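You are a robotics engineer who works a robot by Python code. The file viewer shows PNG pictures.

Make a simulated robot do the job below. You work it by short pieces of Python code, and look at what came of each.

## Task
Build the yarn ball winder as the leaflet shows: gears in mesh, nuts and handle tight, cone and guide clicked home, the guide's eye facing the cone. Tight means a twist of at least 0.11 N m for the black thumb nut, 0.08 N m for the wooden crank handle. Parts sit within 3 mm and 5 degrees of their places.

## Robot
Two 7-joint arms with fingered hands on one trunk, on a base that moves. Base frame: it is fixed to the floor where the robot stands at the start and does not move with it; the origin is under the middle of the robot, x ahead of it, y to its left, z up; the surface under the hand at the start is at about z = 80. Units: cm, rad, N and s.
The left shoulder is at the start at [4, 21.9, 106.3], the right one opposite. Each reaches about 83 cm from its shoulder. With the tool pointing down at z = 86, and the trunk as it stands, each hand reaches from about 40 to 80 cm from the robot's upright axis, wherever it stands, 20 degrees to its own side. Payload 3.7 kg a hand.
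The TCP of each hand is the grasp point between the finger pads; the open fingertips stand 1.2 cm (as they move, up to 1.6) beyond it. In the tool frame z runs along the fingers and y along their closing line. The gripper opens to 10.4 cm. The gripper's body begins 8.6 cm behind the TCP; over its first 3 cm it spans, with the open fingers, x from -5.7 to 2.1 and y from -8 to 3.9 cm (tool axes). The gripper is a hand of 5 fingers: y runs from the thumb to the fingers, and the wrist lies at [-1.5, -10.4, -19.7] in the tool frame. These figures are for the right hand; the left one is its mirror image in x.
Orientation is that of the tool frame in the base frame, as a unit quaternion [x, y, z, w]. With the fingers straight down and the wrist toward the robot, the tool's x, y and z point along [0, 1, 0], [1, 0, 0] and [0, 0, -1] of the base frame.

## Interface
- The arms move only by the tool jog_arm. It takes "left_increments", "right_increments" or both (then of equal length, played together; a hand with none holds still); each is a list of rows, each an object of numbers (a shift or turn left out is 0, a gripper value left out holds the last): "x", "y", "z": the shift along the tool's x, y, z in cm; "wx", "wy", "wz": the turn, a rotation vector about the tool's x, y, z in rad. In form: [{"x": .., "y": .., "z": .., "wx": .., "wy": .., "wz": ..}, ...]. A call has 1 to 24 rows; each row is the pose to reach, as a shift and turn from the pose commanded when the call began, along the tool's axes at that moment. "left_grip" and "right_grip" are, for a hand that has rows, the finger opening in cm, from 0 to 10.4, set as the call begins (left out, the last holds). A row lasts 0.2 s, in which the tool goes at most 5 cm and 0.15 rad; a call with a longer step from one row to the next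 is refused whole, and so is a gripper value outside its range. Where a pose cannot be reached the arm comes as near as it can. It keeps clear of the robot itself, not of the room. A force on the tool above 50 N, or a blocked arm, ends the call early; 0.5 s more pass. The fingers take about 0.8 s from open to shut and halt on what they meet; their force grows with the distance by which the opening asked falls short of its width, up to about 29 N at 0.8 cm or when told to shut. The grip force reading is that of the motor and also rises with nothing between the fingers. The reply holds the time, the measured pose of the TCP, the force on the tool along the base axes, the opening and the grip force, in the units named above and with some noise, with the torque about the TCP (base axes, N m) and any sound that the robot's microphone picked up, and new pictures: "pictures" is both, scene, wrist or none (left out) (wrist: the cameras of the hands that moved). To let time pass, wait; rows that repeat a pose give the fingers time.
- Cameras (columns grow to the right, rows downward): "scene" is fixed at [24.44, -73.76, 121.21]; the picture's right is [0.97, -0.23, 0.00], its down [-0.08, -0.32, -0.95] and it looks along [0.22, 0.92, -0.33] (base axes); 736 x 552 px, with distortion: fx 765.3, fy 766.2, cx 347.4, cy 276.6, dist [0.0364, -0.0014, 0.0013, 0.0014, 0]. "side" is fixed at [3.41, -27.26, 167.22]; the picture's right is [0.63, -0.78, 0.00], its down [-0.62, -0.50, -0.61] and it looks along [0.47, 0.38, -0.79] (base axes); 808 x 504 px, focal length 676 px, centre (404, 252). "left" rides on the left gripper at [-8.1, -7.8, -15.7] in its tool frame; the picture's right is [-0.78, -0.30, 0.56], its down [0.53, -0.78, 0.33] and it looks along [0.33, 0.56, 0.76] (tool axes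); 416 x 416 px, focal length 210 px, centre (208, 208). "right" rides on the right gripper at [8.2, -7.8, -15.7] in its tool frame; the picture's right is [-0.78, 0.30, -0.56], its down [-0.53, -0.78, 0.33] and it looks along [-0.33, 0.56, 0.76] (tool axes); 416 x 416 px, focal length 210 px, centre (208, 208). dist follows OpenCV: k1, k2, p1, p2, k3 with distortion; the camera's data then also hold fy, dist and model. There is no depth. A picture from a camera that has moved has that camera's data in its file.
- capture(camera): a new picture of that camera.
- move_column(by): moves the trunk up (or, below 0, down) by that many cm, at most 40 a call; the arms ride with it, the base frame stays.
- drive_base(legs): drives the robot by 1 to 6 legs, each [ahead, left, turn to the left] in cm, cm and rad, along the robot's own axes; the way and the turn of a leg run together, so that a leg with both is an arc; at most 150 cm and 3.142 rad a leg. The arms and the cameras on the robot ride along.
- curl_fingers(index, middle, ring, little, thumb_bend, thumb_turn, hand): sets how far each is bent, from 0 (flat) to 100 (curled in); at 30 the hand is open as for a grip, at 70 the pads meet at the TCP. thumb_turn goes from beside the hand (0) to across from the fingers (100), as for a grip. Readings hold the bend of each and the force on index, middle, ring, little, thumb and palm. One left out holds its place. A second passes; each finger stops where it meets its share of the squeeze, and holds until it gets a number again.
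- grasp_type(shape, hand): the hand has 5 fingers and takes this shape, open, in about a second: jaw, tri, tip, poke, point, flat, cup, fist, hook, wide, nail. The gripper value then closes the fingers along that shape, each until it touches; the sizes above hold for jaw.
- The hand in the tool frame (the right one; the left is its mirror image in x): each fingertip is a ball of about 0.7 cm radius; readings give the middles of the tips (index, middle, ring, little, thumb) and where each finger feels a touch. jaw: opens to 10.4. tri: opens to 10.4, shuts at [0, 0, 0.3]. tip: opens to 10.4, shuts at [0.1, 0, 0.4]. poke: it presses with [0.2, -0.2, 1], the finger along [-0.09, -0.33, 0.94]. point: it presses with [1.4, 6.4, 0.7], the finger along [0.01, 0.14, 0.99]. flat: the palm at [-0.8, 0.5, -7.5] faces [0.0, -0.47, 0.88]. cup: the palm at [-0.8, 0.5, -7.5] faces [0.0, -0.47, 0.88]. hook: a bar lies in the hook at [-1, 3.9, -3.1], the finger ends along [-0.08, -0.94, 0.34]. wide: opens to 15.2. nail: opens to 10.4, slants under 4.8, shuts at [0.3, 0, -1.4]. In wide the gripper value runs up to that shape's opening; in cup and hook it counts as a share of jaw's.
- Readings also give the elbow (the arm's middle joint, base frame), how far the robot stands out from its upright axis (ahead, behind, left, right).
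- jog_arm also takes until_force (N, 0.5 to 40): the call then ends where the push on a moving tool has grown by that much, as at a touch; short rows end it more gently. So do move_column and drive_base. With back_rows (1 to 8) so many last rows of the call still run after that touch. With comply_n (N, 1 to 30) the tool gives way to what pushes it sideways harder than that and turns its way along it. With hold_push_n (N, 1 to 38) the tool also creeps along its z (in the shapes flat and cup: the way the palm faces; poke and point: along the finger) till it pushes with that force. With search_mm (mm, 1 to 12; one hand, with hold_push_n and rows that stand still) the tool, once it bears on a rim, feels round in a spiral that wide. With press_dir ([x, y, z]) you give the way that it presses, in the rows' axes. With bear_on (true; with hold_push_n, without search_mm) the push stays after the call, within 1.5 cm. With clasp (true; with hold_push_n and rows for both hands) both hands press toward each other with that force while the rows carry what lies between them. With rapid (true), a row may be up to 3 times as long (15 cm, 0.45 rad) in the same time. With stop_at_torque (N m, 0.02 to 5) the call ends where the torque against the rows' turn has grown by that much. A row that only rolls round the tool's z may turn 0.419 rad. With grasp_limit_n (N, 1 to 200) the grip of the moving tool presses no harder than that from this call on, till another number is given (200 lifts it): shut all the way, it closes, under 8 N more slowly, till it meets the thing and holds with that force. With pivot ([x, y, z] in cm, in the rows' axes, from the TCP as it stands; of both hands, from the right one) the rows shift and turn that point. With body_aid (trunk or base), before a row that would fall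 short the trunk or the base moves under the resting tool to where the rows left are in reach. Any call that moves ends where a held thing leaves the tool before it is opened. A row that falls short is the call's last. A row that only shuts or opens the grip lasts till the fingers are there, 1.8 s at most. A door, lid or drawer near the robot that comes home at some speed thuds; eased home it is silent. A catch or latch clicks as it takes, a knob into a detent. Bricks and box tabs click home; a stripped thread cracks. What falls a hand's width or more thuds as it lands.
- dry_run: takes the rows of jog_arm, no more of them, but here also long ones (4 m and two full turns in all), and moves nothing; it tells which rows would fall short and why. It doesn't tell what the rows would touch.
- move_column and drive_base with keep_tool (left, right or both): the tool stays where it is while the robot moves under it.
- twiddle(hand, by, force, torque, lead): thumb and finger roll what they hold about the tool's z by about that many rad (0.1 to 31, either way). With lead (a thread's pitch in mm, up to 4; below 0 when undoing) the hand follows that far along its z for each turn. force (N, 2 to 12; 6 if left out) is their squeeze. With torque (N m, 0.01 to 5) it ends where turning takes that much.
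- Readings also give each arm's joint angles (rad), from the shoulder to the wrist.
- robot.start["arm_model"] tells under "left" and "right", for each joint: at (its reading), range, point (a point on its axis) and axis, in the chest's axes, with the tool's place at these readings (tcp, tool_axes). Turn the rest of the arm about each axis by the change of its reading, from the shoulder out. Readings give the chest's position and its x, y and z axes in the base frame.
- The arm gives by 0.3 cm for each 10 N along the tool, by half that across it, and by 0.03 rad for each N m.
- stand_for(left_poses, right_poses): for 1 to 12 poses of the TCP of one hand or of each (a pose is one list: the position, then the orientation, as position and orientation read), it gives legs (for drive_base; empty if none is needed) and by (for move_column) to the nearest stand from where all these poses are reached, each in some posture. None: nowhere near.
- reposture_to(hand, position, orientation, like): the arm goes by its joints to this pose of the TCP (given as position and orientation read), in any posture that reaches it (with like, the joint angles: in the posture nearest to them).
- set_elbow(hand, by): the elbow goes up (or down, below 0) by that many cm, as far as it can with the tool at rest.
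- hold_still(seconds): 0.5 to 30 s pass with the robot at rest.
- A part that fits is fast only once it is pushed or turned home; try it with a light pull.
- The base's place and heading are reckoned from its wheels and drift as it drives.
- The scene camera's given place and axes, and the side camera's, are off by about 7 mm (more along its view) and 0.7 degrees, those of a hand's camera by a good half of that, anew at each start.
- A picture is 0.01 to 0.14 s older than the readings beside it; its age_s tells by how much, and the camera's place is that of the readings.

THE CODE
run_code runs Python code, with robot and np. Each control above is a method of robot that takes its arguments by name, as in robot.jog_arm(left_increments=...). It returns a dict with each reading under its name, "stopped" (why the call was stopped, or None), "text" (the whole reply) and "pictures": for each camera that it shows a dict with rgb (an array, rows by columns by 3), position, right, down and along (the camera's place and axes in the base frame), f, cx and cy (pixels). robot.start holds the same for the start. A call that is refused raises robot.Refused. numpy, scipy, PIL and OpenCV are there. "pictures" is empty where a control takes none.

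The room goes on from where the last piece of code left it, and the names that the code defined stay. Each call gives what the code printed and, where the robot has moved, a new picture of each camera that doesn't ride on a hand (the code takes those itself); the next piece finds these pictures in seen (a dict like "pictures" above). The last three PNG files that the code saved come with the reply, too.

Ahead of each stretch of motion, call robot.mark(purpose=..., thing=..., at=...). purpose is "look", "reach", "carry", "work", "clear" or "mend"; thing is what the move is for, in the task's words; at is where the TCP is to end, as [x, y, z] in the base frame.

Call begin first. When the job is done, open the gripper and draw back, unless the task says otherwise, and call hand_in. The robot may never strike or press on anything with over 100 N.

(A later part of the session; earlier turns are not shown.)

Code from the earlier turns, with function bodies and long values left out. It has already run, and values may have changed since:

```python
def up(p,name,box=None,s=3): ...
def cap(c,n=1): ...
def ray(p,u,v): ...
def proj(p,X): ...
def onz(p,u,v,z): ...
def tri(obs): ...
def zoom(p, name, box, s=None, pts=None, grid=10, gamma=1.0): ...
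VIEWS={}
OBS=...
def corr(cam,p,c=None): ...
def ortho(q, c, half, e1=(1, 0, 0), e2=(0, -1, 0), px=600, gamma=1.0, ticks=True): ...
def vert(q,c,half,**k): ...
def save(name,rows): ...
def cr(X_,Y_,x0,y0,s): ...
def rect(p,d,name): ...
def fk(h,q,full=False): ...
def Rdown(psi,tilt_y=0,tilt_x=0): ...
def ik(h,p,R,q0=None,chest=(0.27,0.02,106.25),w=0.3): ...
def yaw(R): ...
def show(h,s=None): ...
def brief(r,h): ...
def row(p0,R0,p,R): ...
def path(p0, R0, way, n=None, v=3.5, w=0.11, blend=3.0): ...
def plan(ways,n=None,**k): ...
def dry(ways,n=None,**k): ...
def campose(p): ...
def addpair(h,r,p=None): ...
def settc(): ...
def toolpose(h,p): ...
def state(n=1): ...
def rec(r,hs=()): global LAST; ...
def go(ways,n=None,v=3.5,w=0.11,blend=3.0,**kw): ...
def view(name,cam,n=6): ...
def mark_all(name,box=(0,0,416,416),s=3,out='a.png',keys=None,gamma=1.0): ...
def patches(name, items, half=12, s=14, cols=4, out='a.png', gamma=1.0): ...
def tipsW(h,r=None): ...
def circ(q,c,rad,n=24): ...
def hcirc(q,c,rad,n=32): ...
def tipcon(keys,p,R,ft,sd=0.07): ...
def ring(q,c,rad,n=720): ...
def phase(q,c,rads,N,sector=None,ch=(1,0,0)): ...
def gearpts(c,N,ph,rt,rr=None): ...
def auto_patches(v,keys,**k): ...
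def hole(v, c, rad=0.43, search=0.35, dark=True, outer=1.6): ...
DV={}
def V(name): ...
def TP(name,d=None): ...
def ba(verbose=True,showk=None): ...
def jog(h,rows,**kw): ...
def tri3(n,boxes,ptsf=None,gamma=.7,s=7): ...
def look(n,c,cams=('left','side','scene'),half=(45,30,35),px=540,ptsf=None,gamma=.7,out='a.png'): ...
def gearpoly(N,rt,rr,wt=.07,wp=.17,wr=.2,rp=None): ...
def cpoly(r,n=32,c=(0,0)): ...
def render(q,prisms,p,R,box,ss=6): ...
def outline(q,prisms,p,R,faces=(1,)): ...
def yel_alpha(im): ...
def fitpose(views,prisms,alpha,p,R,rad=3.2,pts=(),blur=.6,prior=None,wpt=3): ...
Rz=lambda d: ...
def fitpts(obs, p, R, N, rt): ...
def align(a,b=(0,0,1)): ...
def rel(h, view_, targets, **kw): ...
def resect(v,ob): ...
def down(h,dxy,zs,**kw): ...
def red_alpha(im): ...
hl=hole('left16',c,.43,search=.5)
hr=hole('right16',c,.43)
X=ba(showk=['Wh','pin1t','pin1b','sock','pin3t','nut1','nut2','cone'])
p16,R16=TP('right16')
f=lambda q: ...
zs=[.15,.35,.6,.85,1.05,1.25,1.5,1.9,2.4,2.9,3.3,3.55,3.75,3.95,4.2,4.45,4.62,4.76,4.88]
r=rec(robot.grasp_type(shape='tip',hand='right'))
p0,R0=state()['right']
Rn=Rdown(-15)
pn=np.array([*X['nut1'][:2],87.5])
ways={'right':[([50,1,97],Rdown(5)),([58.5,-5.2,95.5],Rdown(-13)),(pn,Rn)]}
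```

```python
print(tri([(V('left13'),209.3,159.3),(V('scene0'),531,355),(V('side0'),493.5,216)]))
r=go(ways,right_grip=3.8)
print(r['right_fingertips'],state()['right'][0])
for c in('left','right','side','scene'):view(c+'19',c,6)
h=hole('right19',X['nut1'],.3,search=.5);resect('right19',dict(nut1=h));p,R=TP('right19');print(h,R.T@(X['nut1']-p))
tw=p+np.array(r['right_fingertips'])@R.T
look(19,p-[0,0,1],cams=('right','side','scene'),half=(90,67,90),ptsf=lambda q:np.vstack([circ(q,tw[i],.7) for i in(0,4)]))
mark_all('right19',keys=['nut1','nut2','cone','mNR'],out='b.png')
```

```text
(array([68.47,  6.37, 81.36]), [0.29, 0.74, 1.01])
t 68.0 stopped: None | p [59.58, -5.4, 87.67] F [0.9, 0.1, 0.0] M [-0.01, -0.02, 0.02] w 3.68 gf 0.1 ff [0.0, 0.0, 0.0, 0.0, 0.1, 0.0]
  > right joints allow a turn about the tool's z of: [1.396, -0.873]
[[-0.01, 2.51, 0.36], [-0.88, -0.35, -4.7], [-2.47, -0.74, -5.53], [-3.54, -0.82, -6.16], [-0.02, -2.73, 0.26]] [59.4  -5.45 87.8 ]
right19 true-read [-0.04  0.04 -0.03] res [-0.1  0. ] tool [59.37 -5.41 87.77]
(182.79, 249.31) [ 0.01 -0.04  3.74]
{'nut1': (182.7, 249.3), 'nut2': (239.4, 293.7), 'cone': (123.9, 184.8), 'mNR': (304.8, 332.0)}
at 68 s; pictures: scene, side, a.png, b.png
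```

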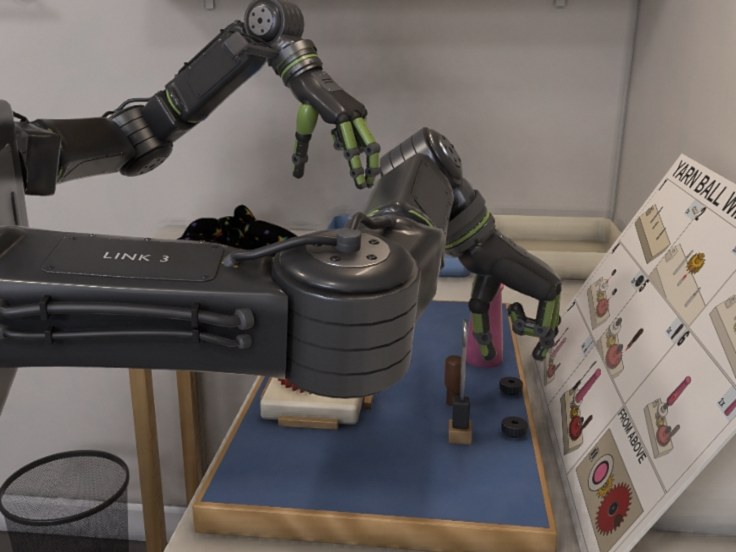

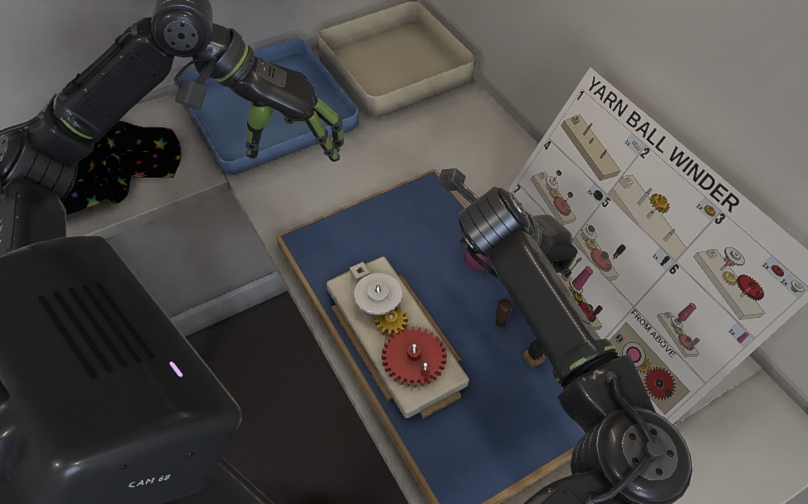

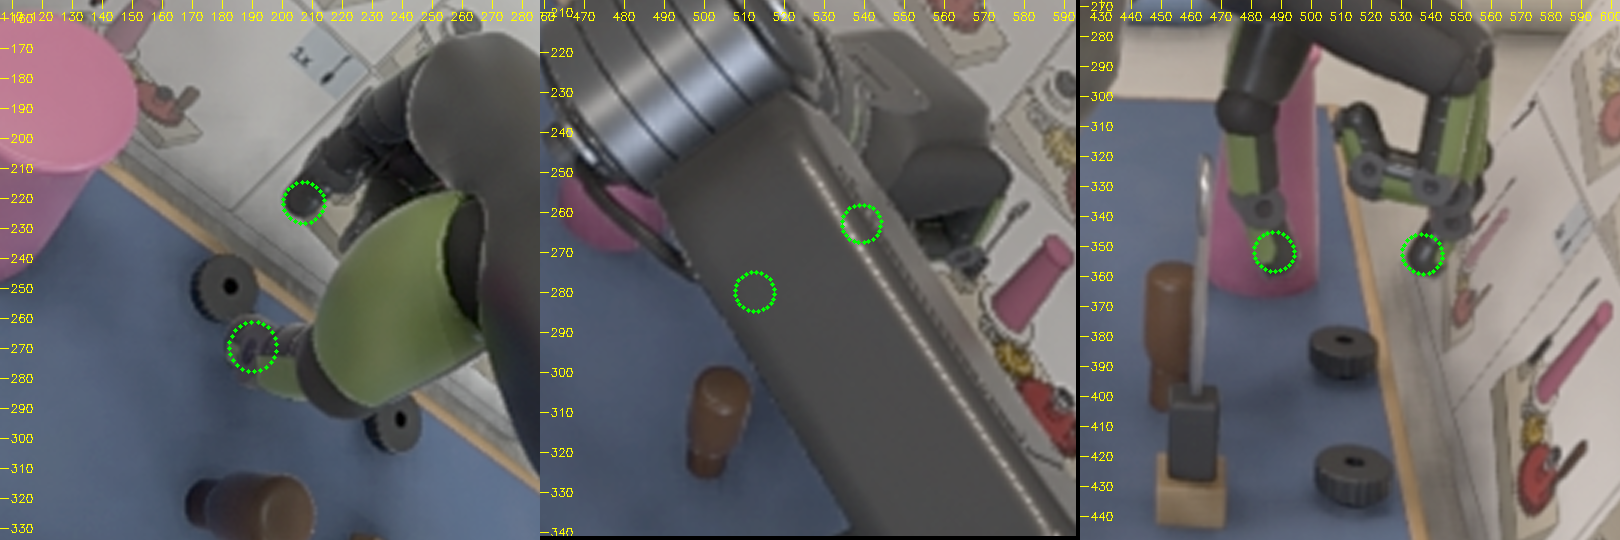

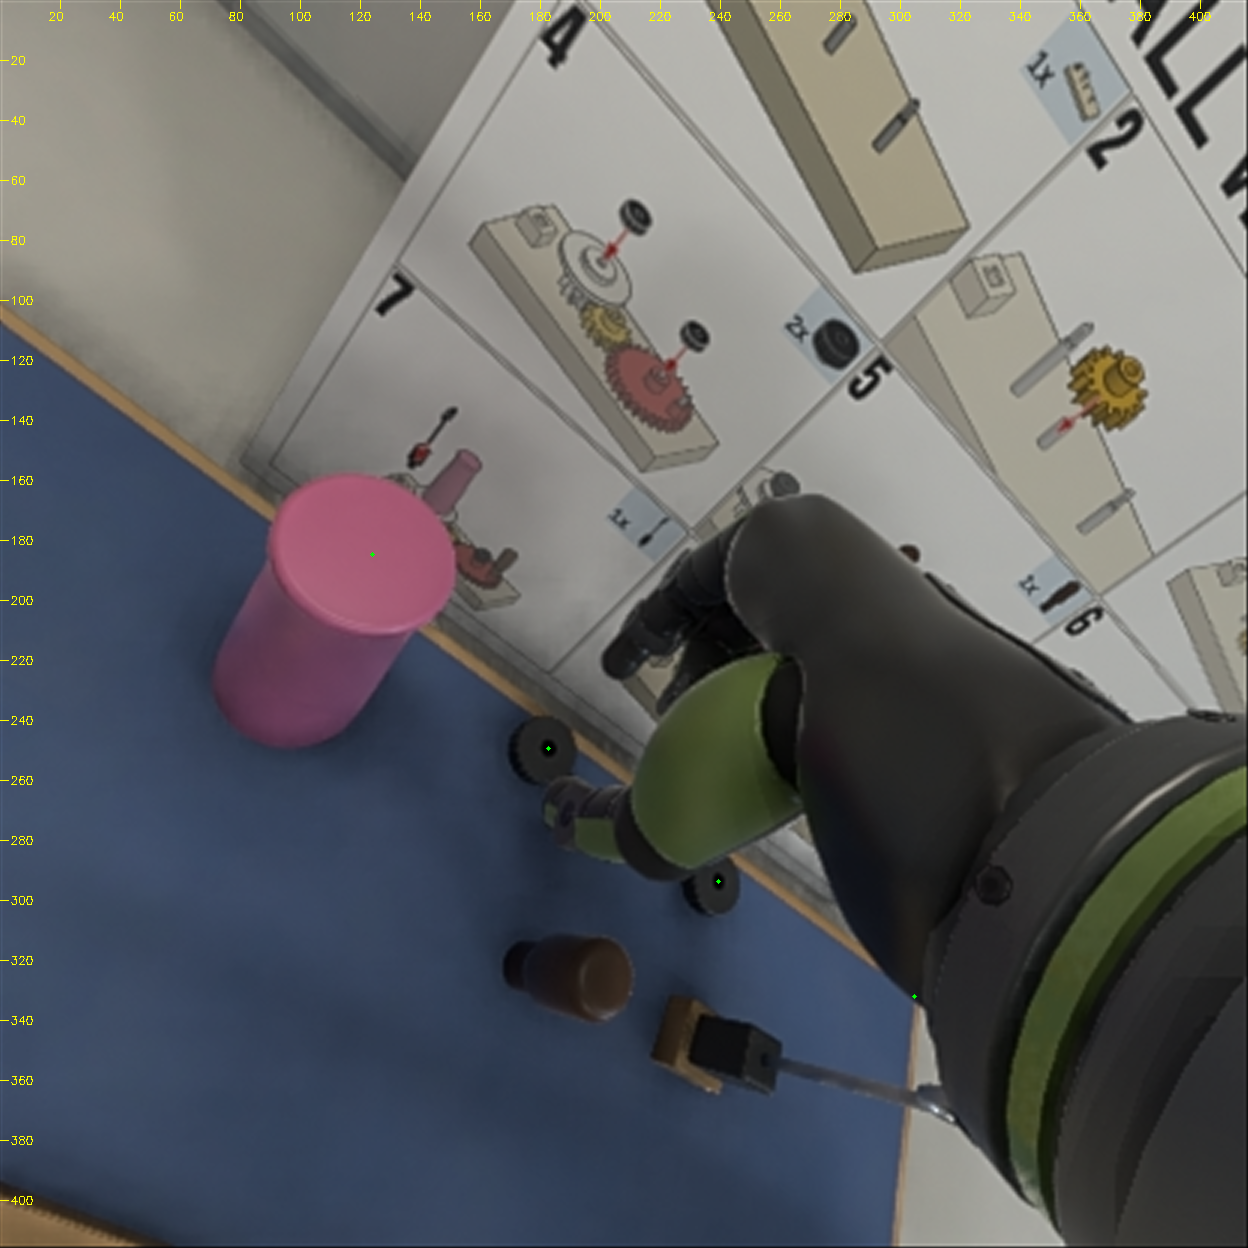

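```python
goal=np.array([*X['nut1'][:2],84.0])-Rn@[0,-0.05,0]
tg=[(np.array([*goal[:2],z]),Rn) for z in(87.3,86.5,85.6,84.9,84.45,84.17,84.0)]
r=rel('right','right19',tg,until_force=2.5)
for c in('right','scene'):view(c+'20',c,4)
h=hole('right20',X['nut1'],.3,search=.5);resect('right20',dict(nut1=h,nut2=hole('right20',X['nut2'],.3,search=.5)));p,R=TP('right20');print(h,R.T@(X['nut1']-p))
look(20,X['nut1'],cams=('right','scene'),half=(50,50),px=800)
```

```text
t 70.0 stopped: None | p [59.52, -5.3, 83.88] F [0.3, 0.8, 2.3] M [0.02, 0.08, -0.03] w 3.64 gf 0.1 ff [0.1, 0.0, 0.1, 0.0, 2.6, 0.0]
  > right_touch: [-, -, -, -, [0.45, -3.02, 1.17]]
  > right joints allow a turn about the tool's z of: [1.222, -0.873]
right20 true-read [-0.13  0.07 -0.06] res [-0.2  0.1  0.1  0.1] tool [59.33 -5.36 83.98]
(202.12, 241.59) [-0.03  0.03 -0.05]
at 70 s; pictures: scene, side, a.png
```

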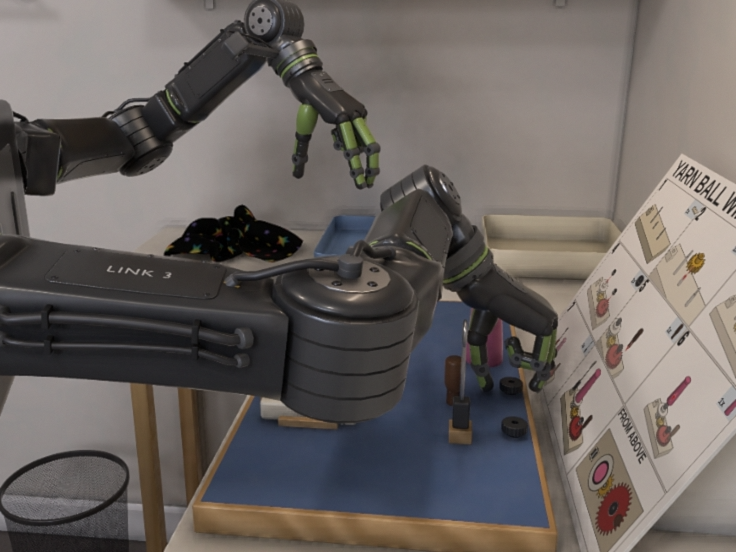

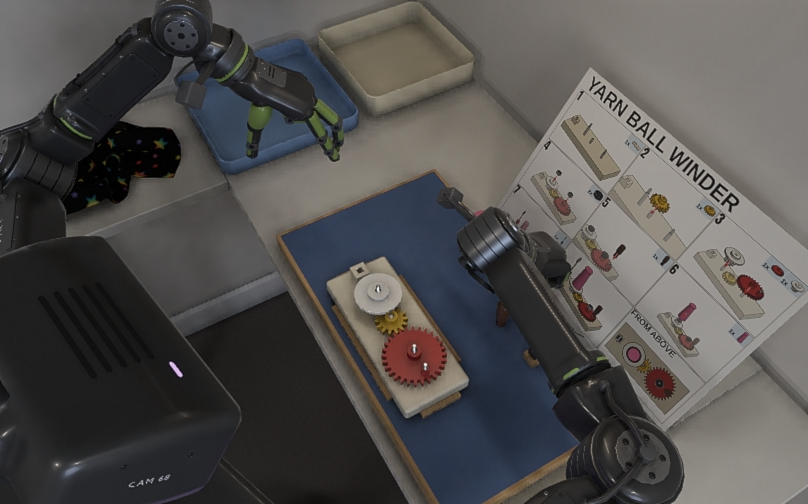

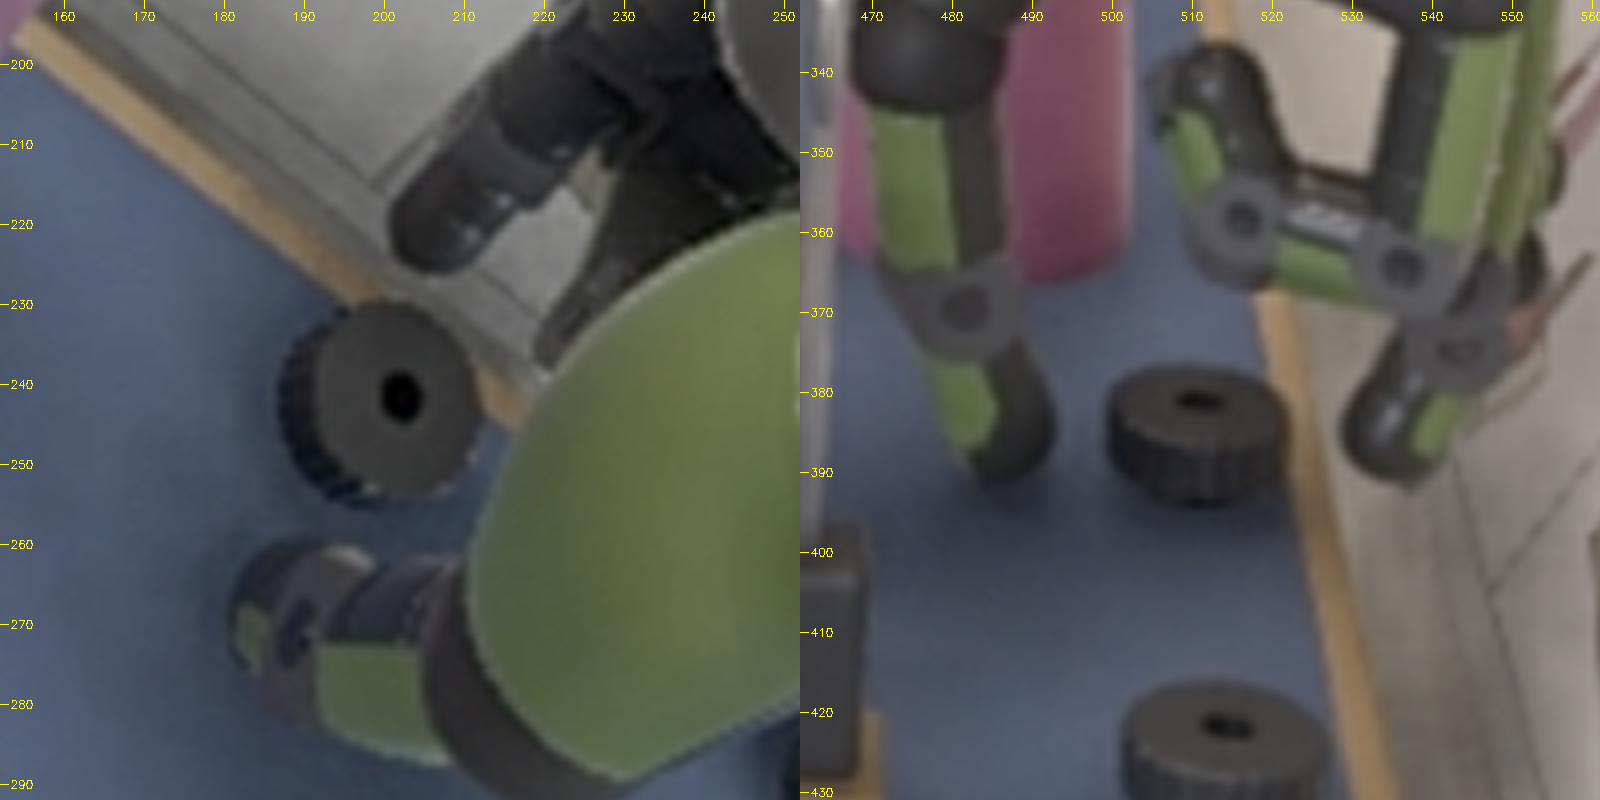

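```python
r=jog('right',[dict(z=-0.17)]*4,right_grip=0,grasp_limit_n=7)
print(r['right_fingertips'])
for c in('right','scene'):view(c+'21',c,4)
h=hole('right21',X['nut1'],.3,search=.5);print(h)
look(21,X['nut1'],cams=('right','scene'),half=(40,40),px=800)
```

```text
t 71.3 stopped: None | p [59.51, -5.31, 83.87] F [-0.4, -0.7, 1.1] M [-0.03, -0.02, 0.0] w 2.28 gf 3.0 ff [6.7, 0.0, 0.1, 0.1, 6.2, 0.0]
  > right_touch: [[-0.03, 1.32, 0.5], -, -, -, [-0.02, -1.24, 0.29]]
  > right joints allow a turn about the tool's z of: [1.222, -1.047]
[[0.12, 1.64, 0.27], [-0.93, -0.36, -5.03], [-2.49, -0.69, -5.81], [-3.61, -0.8, -6.49], [0.06, -1.74, 0.26]]
(203.01, 241.55)
at 71 s; pictures: scene, side, a.png
```

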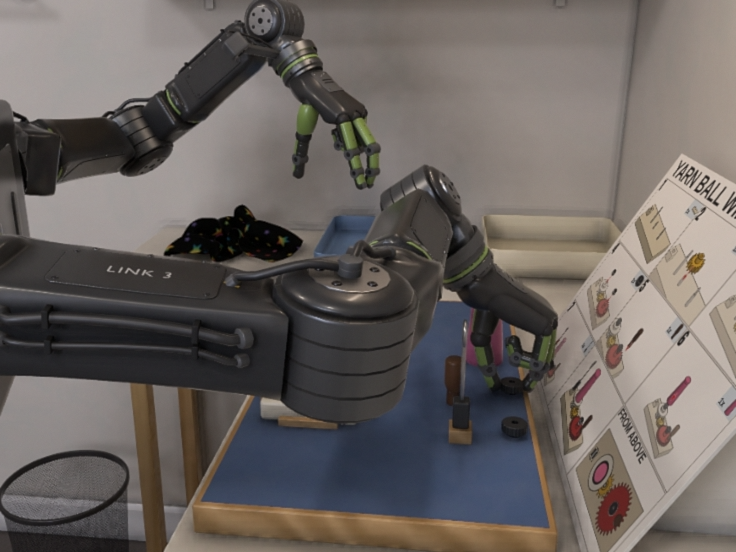

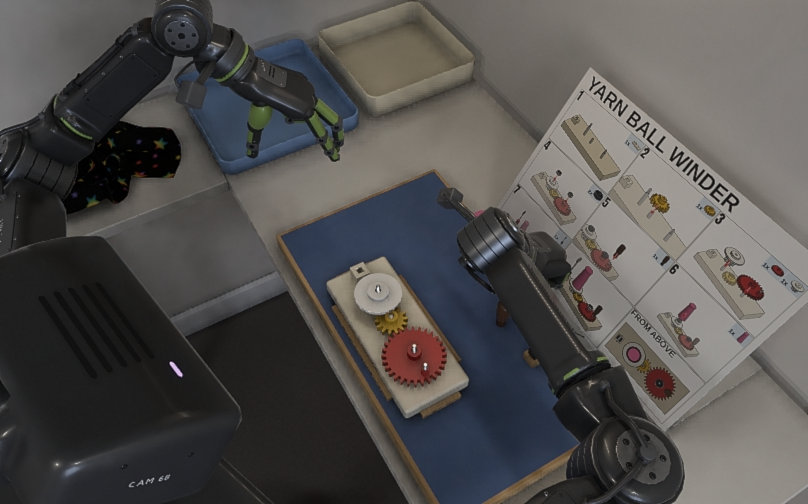

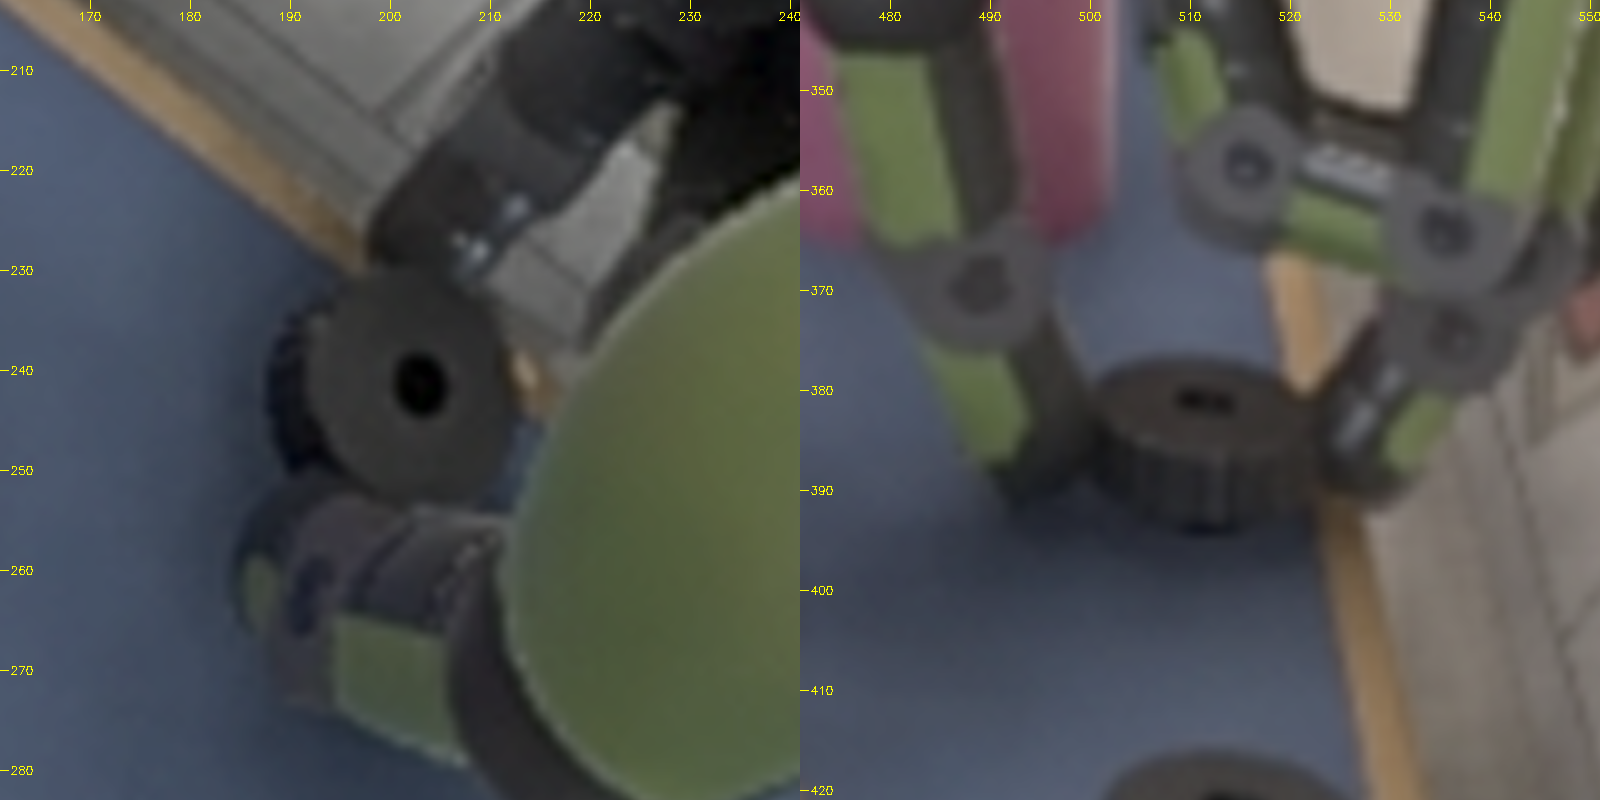

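```python
Rq=Rdown(10);tgt=np.array([*X['pin1t'][:2],91.8])
robot.mark(purpose='carry',thing='black thumb nut',at=[42.8,8.8,90.7])
p0=state()['right'][0]
ways={'right':[(p0+[-0.3,0.1,11.3],Rdown(-14)),(np.array([tgt[0]+1,tgt[1]-1,95]),Rq),(tgt,Rq)]}
r=go(ways,v=3.2,blend=4)
print(tgt,state()['right'][0],r['right_fingertips'])
for c in('left','right','side','scene'):view(c+'22',c,8)
look(22,X['pin1t']+[0,0,1.2],cams=('right','left'),half=(40,30),px=800,ptsf=lambda q:proj(q,[[*X['pin1t'][:2],z] for z in(88.7,89.69,91.8)]),gamma=.55)
patches('a',auto_patches('right22',['pin3t','sock','mFR','mFL'])+auto_patches('left22',['sock','mFL','mFR','pin3t']),half=14,s=12,gamma=.8,out='b.png')
```

```text
t 74.6 stopped: None | p [42.91, 9.0, 91.83] F [-0.3, 0.6, -0.3] M [-0.02, -0.01, 0.01] w 2.28 gf 3.1 ff [2.7, 0.0, 0.0, 0.1, 2.5, 0.1]
  > right_touch: [[-0.09, 1.18, 0.36], -, -, -, [-0.11, -1.26, 0.26]]
  > right joints allow a turn about the tool's z of: [1.745, -1.047]
[42.79  8.8  91.8 ] [42.85  9.03 91.72] [[0.15, 1.72, 0.46], [-0.75, -0.27, -5.26], [-2.42, -0.54, -6.09], [-3.67, -0.73, -6.68], [0.07, -1.91, 0.38]]
at 75 s; pictures: scene, side, a.png, b.png
```

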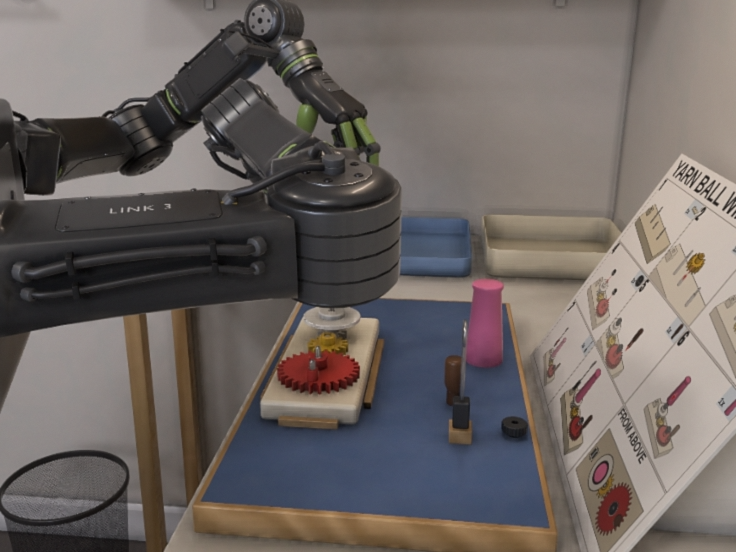

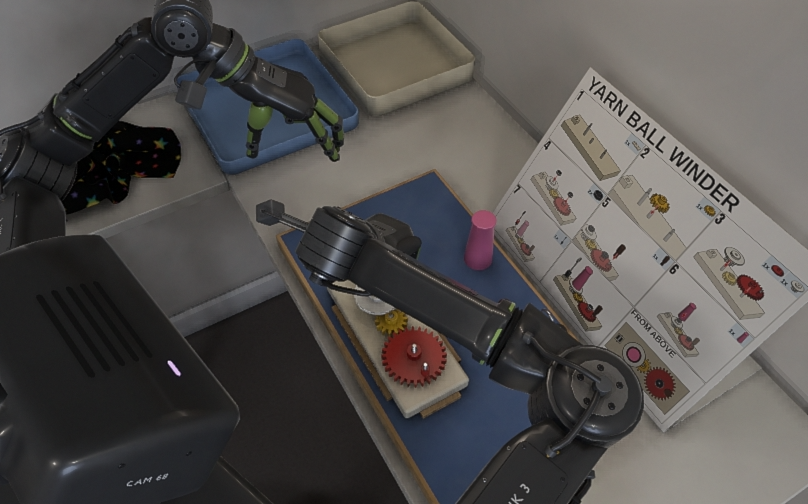

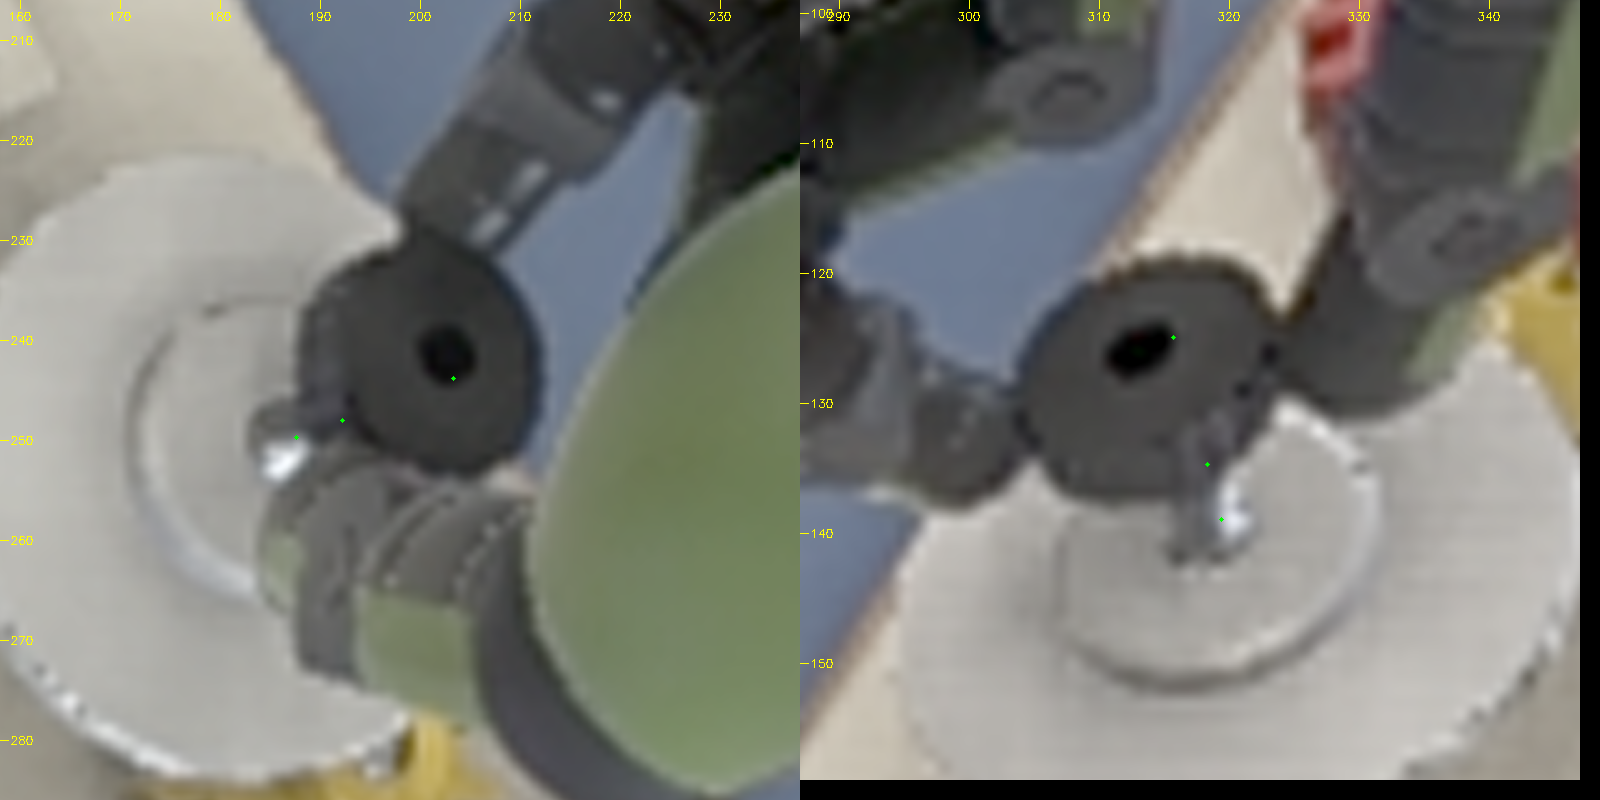

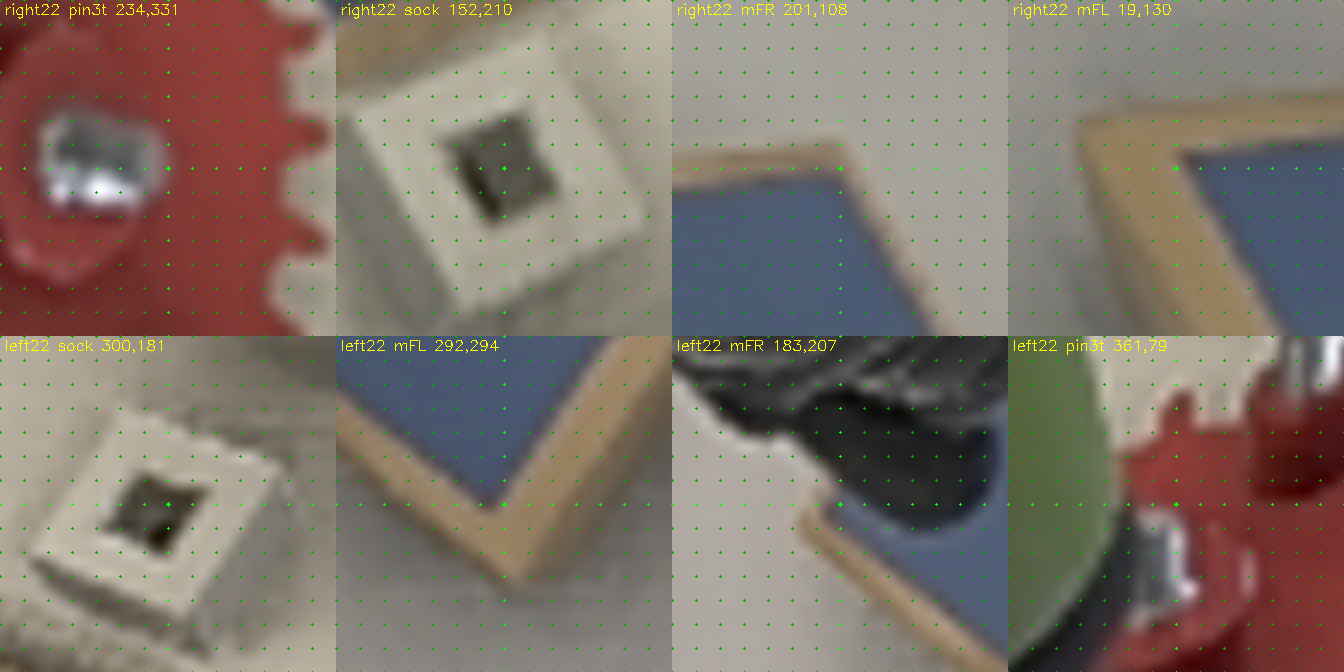

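```python
resect('right22',dict(pin3t=(232,330.8),sock=(151.6,210.2),mFR=(200.5,108.7),mFL=(19.3,128.7)))
resect('left22',dict(sock=(299.0,181.7),mFL=(291.0,294.9),mFR=(181.3,207.7),pin3t=(359.3,80.7)))
c=np.array([42.95,9,91.8]);hr=hole('right22',c,.3,search=.5);hl=hole('left22',c,.3,search=.5)
T=tri([(V('right22'),*hr),(V('left22'),*hl)]);p,R=TP('right22');print(hr,hl,T,R.T@(T[0]-p),X['pin1t'])
f=lambda q:np.vstack([hcirc(q,T[0],1.2,36),hcirc(q,T[0]-[0,0,1],1.2,36),hcirc(q,[*X['pin1t'][:2],88.7],1.5,36)])
look(22,X['pin1t']+[0,0,1.2],cams=('right','left'),half=(33,25),px=800,ptsf=f,gamma=.55)
```

```text
right22 true-read [-0.03 -0.06  0.11] res [ 0.2  0.   0.  -0.1  0.2 -0.2 -0.2  0.3] tool [42.82  8.97 91.83]
left22 true-read [-0.09 -0.1  -0.05] res [ 0.1 -0.1 -0.   0.   0.3  0.1 -0.1 -0.1] tool [ 47.05  27.21 100.95]
(202.68, 241.58) (313.1, 125.93) (array([42.91,  8.89, 91.92]), [0.01, 0.01]) [-0.1   0.07 -0.09] [42.79  8.8  89.69]
at 75 s; pictures: a.png
```

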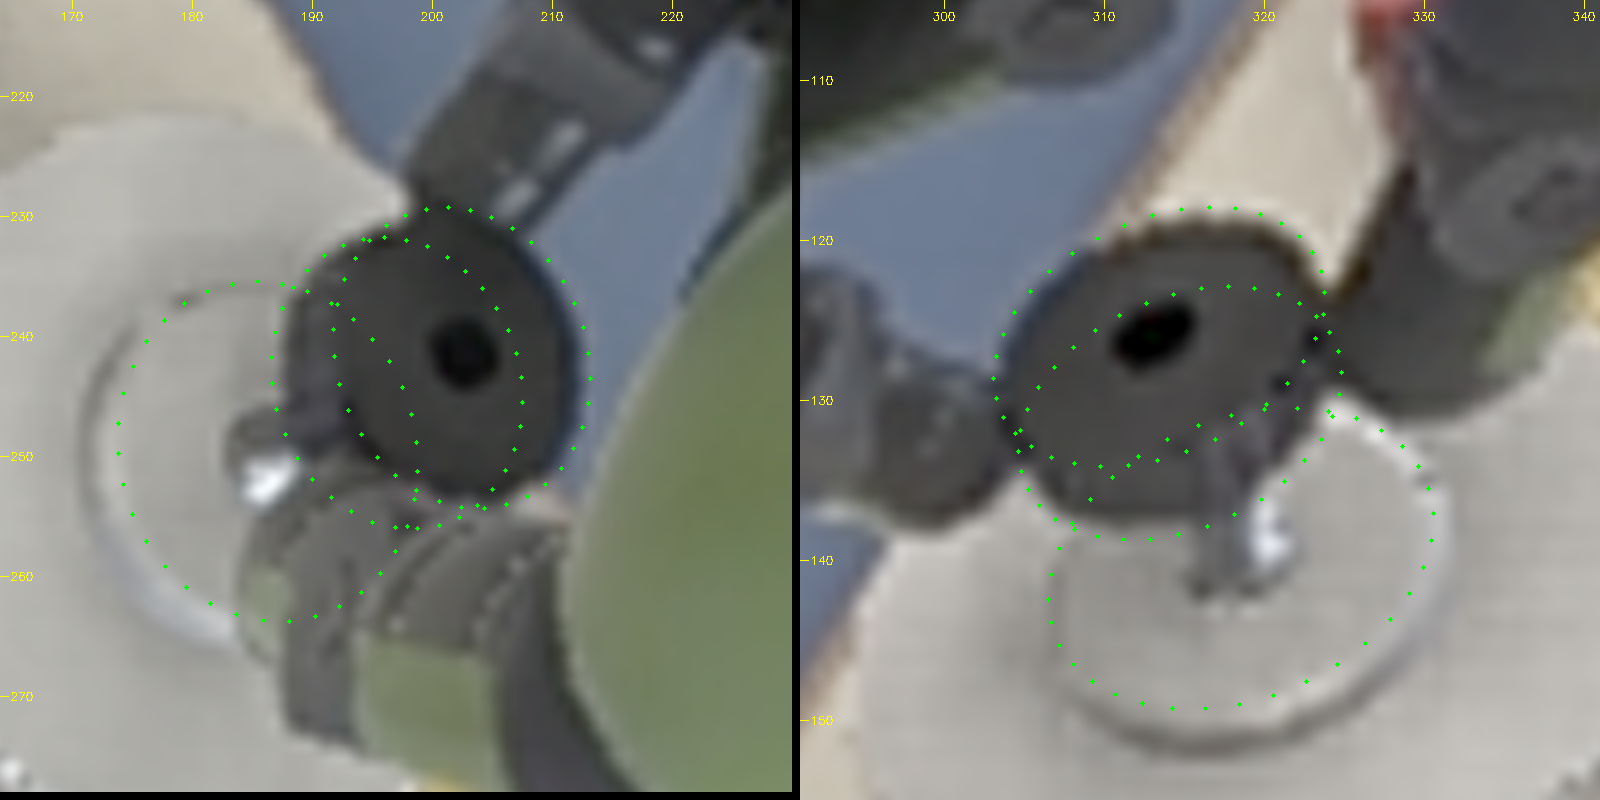

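```python
d=(X['pin1t']-T[0])[:2]
r=down('right',d,[.25,.55,.75,.9,1.0,1.1,1.2,1.3,1.4,1.5,1.6],until_force=1.8,right_grip=0,grasp_limit_n=12)
print(state()['right'][0],r['right_fingertips'])
def nutpos(n,c,cams=('right','left'),rad=.3):
    ob=[(V(k+str(n)),*hole(k+str(n),c,rad,search=.5)) for k in cams];return tri(ob)
def copypose(new,old):
    cam,p=VIEWS[new];q=dict(VIEWS[old][1]);q['rgb']=p['rgb'];VIEWS[new]=(cam,q);DV[new]=DV[old].copy()
for c in('left','right','side','scene'):view(c+'23',c,8)
resect('right23',dict(sock=hole('right23',X['sock'],.5)));resect('left23',dict(sock=hole('left23',X['sock'],.5)))
T=nutpos(23,[42.8,8.8,90.8]);print(T)
f=lambda q:np.vstack([hcirc(q,T[0],1.2,36),hcirc(q,T[0]-[0,0,1],1.2,36),hcirc(q,[*X['pin1t'][:2],88.7],1.5,36)])
look(23,X['pin1t']+[0,0,.2],cams=('right','left','scene'),half=(27,22,22),ptsf=f,gamma=.55)
```

```text
t 76.7 stopped: stopped in row 8 (right hand): the force on the tool changed by as much as was asked; the commanded pose now lies on the row's line, as far along as the tool got | p [42.55, 8.73, 90.78] F [1.2, 0.3, 0.6] M [-0.01, -0.01, 0.01] w 2.15 gf 6.2 ff [6.8, 0.1, 0.0, 0.1, 5.3, 0.0]
  > right_touch: [[-0.09, 1.16, 0.44], -, -, -, [-0.1, -1.21, 0.25]]
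  > right joints allow a turn about the tool's z of: [1.745, -1.047]
  > stopped in row 8 (right hand): the force on the tool changed by as much as was asked; the commanded pose now lies on the row's line, as far along as the tool got
[42.56  8.78 90.91] [[0.15, 1.72, 0.46], [-0.78, -0.16, -5.84], [-2.58, -0.4, -6.45], [-3.68, -0.51, -6.99], [0.0, -1.8, 0.35]]
right23 true-read [-0.05  0.04 -0.04] res [-0.1  0. ] tool [42.5   8.82 90.87]
left23 true-read [-0.12 -0.1  -0.03] res [ 0.2 -0.1] tool [ 47.03  27.21 100.96]
(array([42.7 ,  8.63, 90.86]), [0.0, 0.0])
at 77 s; pictures: scene, side, a.png
```

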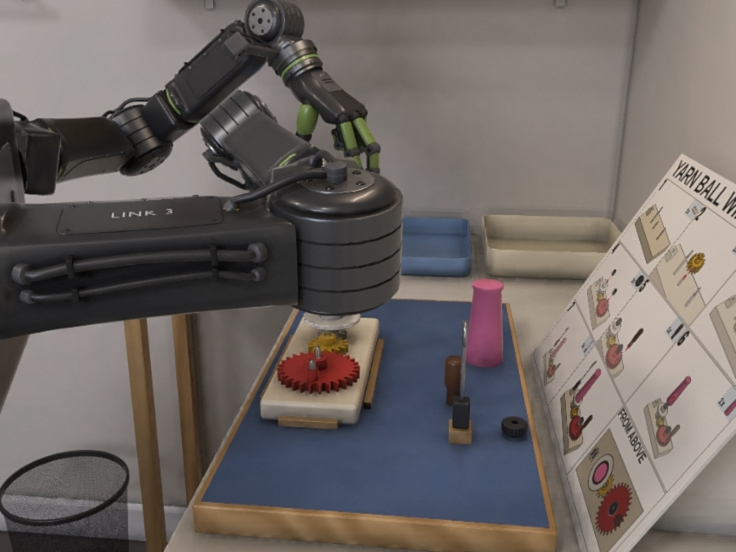

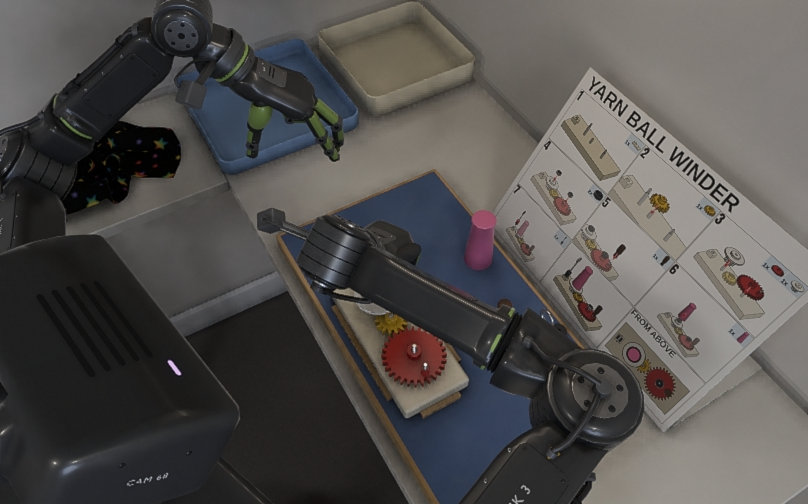

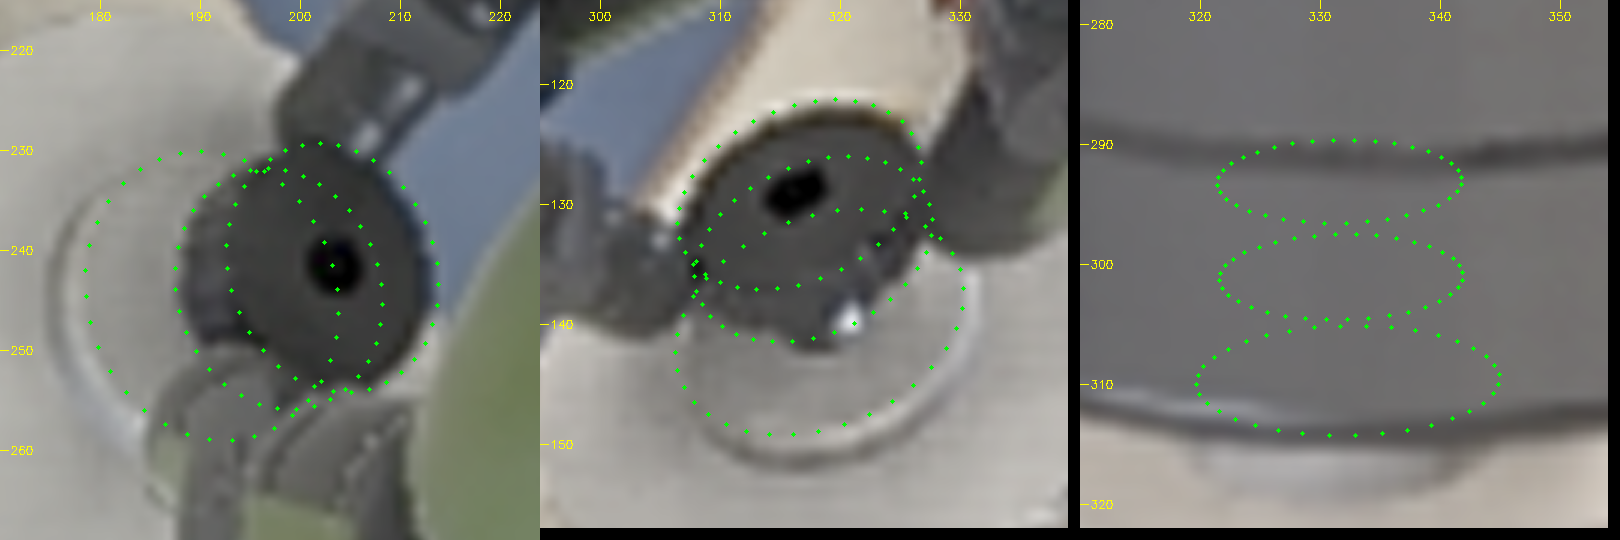

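```python
robot.mark(purpose='work',thing='black thumb nut',at=[42.7,8.9,90.0])
r=down('right',(.14,.12),[0,0,0,0,0],hold_push_n=2.5)
print(state()['right'][0],r['right_fingertips'])
def nutlook(n,pin='pin1t',zb=88.7,rb=1.5,guess=90.7,hand='right',cams=('right','left'),ref='sock'):
    for c in cams:
        view(c+str(n),c,8)
        if c in('left','right'): resect(c+str(n),{ref:hole(c+str(n),X[ref],.5)})
    T=nutpos(n,[*X[pin][:2],guess],cams);p,R=TP(hand+str(n));print('nut',T,'off',(T[0]-X[pin])[:2],'in tool',R.T@(T[0]-p))
    f=lambda q:np.vstack([hcirc(q,T[0],1.2,36),hcirc(q,T[0]-[0,0,1],1.2,36),hcirc(q,[*X[pin][:2],zb],rb,36)])
    look(n,X[pin]+[0,0,.2],cams=cams,half=(33,25,25),px=800 if len(cams)<3 else 540,ptsf=f,gamma=.55);return T[0]
T=nutlook(24)
```

```text
t 78.2 stopped: None | p [42.76, 8.94, 90.25] F [-0.5, 0.5, -1.1] M [0.03, 0.0, -0.02] w 2.11 gf 5.4 ff [4.6, 0.0, 0.0, 0.1, 5.5, 0.1]
  > right_touch: [[-0.01, 1.1, 0.35], -, -, -, [-0.14, -1.15, 0.24]]
  > right joints allow a turn about the tool's z of: [1.745, -1.047]
[42.76  8.9  90.14] [[0.15, 1.72, 0.46], [-0.78, -0.16, -5.84], [-2.58, -0.4, -6.45], [-3.73, -0.65, -7.08], [0.0, -1.8, 0.35]]
right24 true-read [-0.01 -0.04 -0.  ] res [0. 0.] tool [42.75  8.86 90.14]
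left24 true-read [-0.12 -0.1  -0.03] res [ 0.2 -0.1] tool [ 47.01  27.2  100.97]
nut (array([43.18,  8.57, 90.94]), [0.05, 0.05]) off [ 0.39 -0.22] in tool [-0.36  0.38 -0.81]
at 78 s; pictures: scene, side, a.png
```

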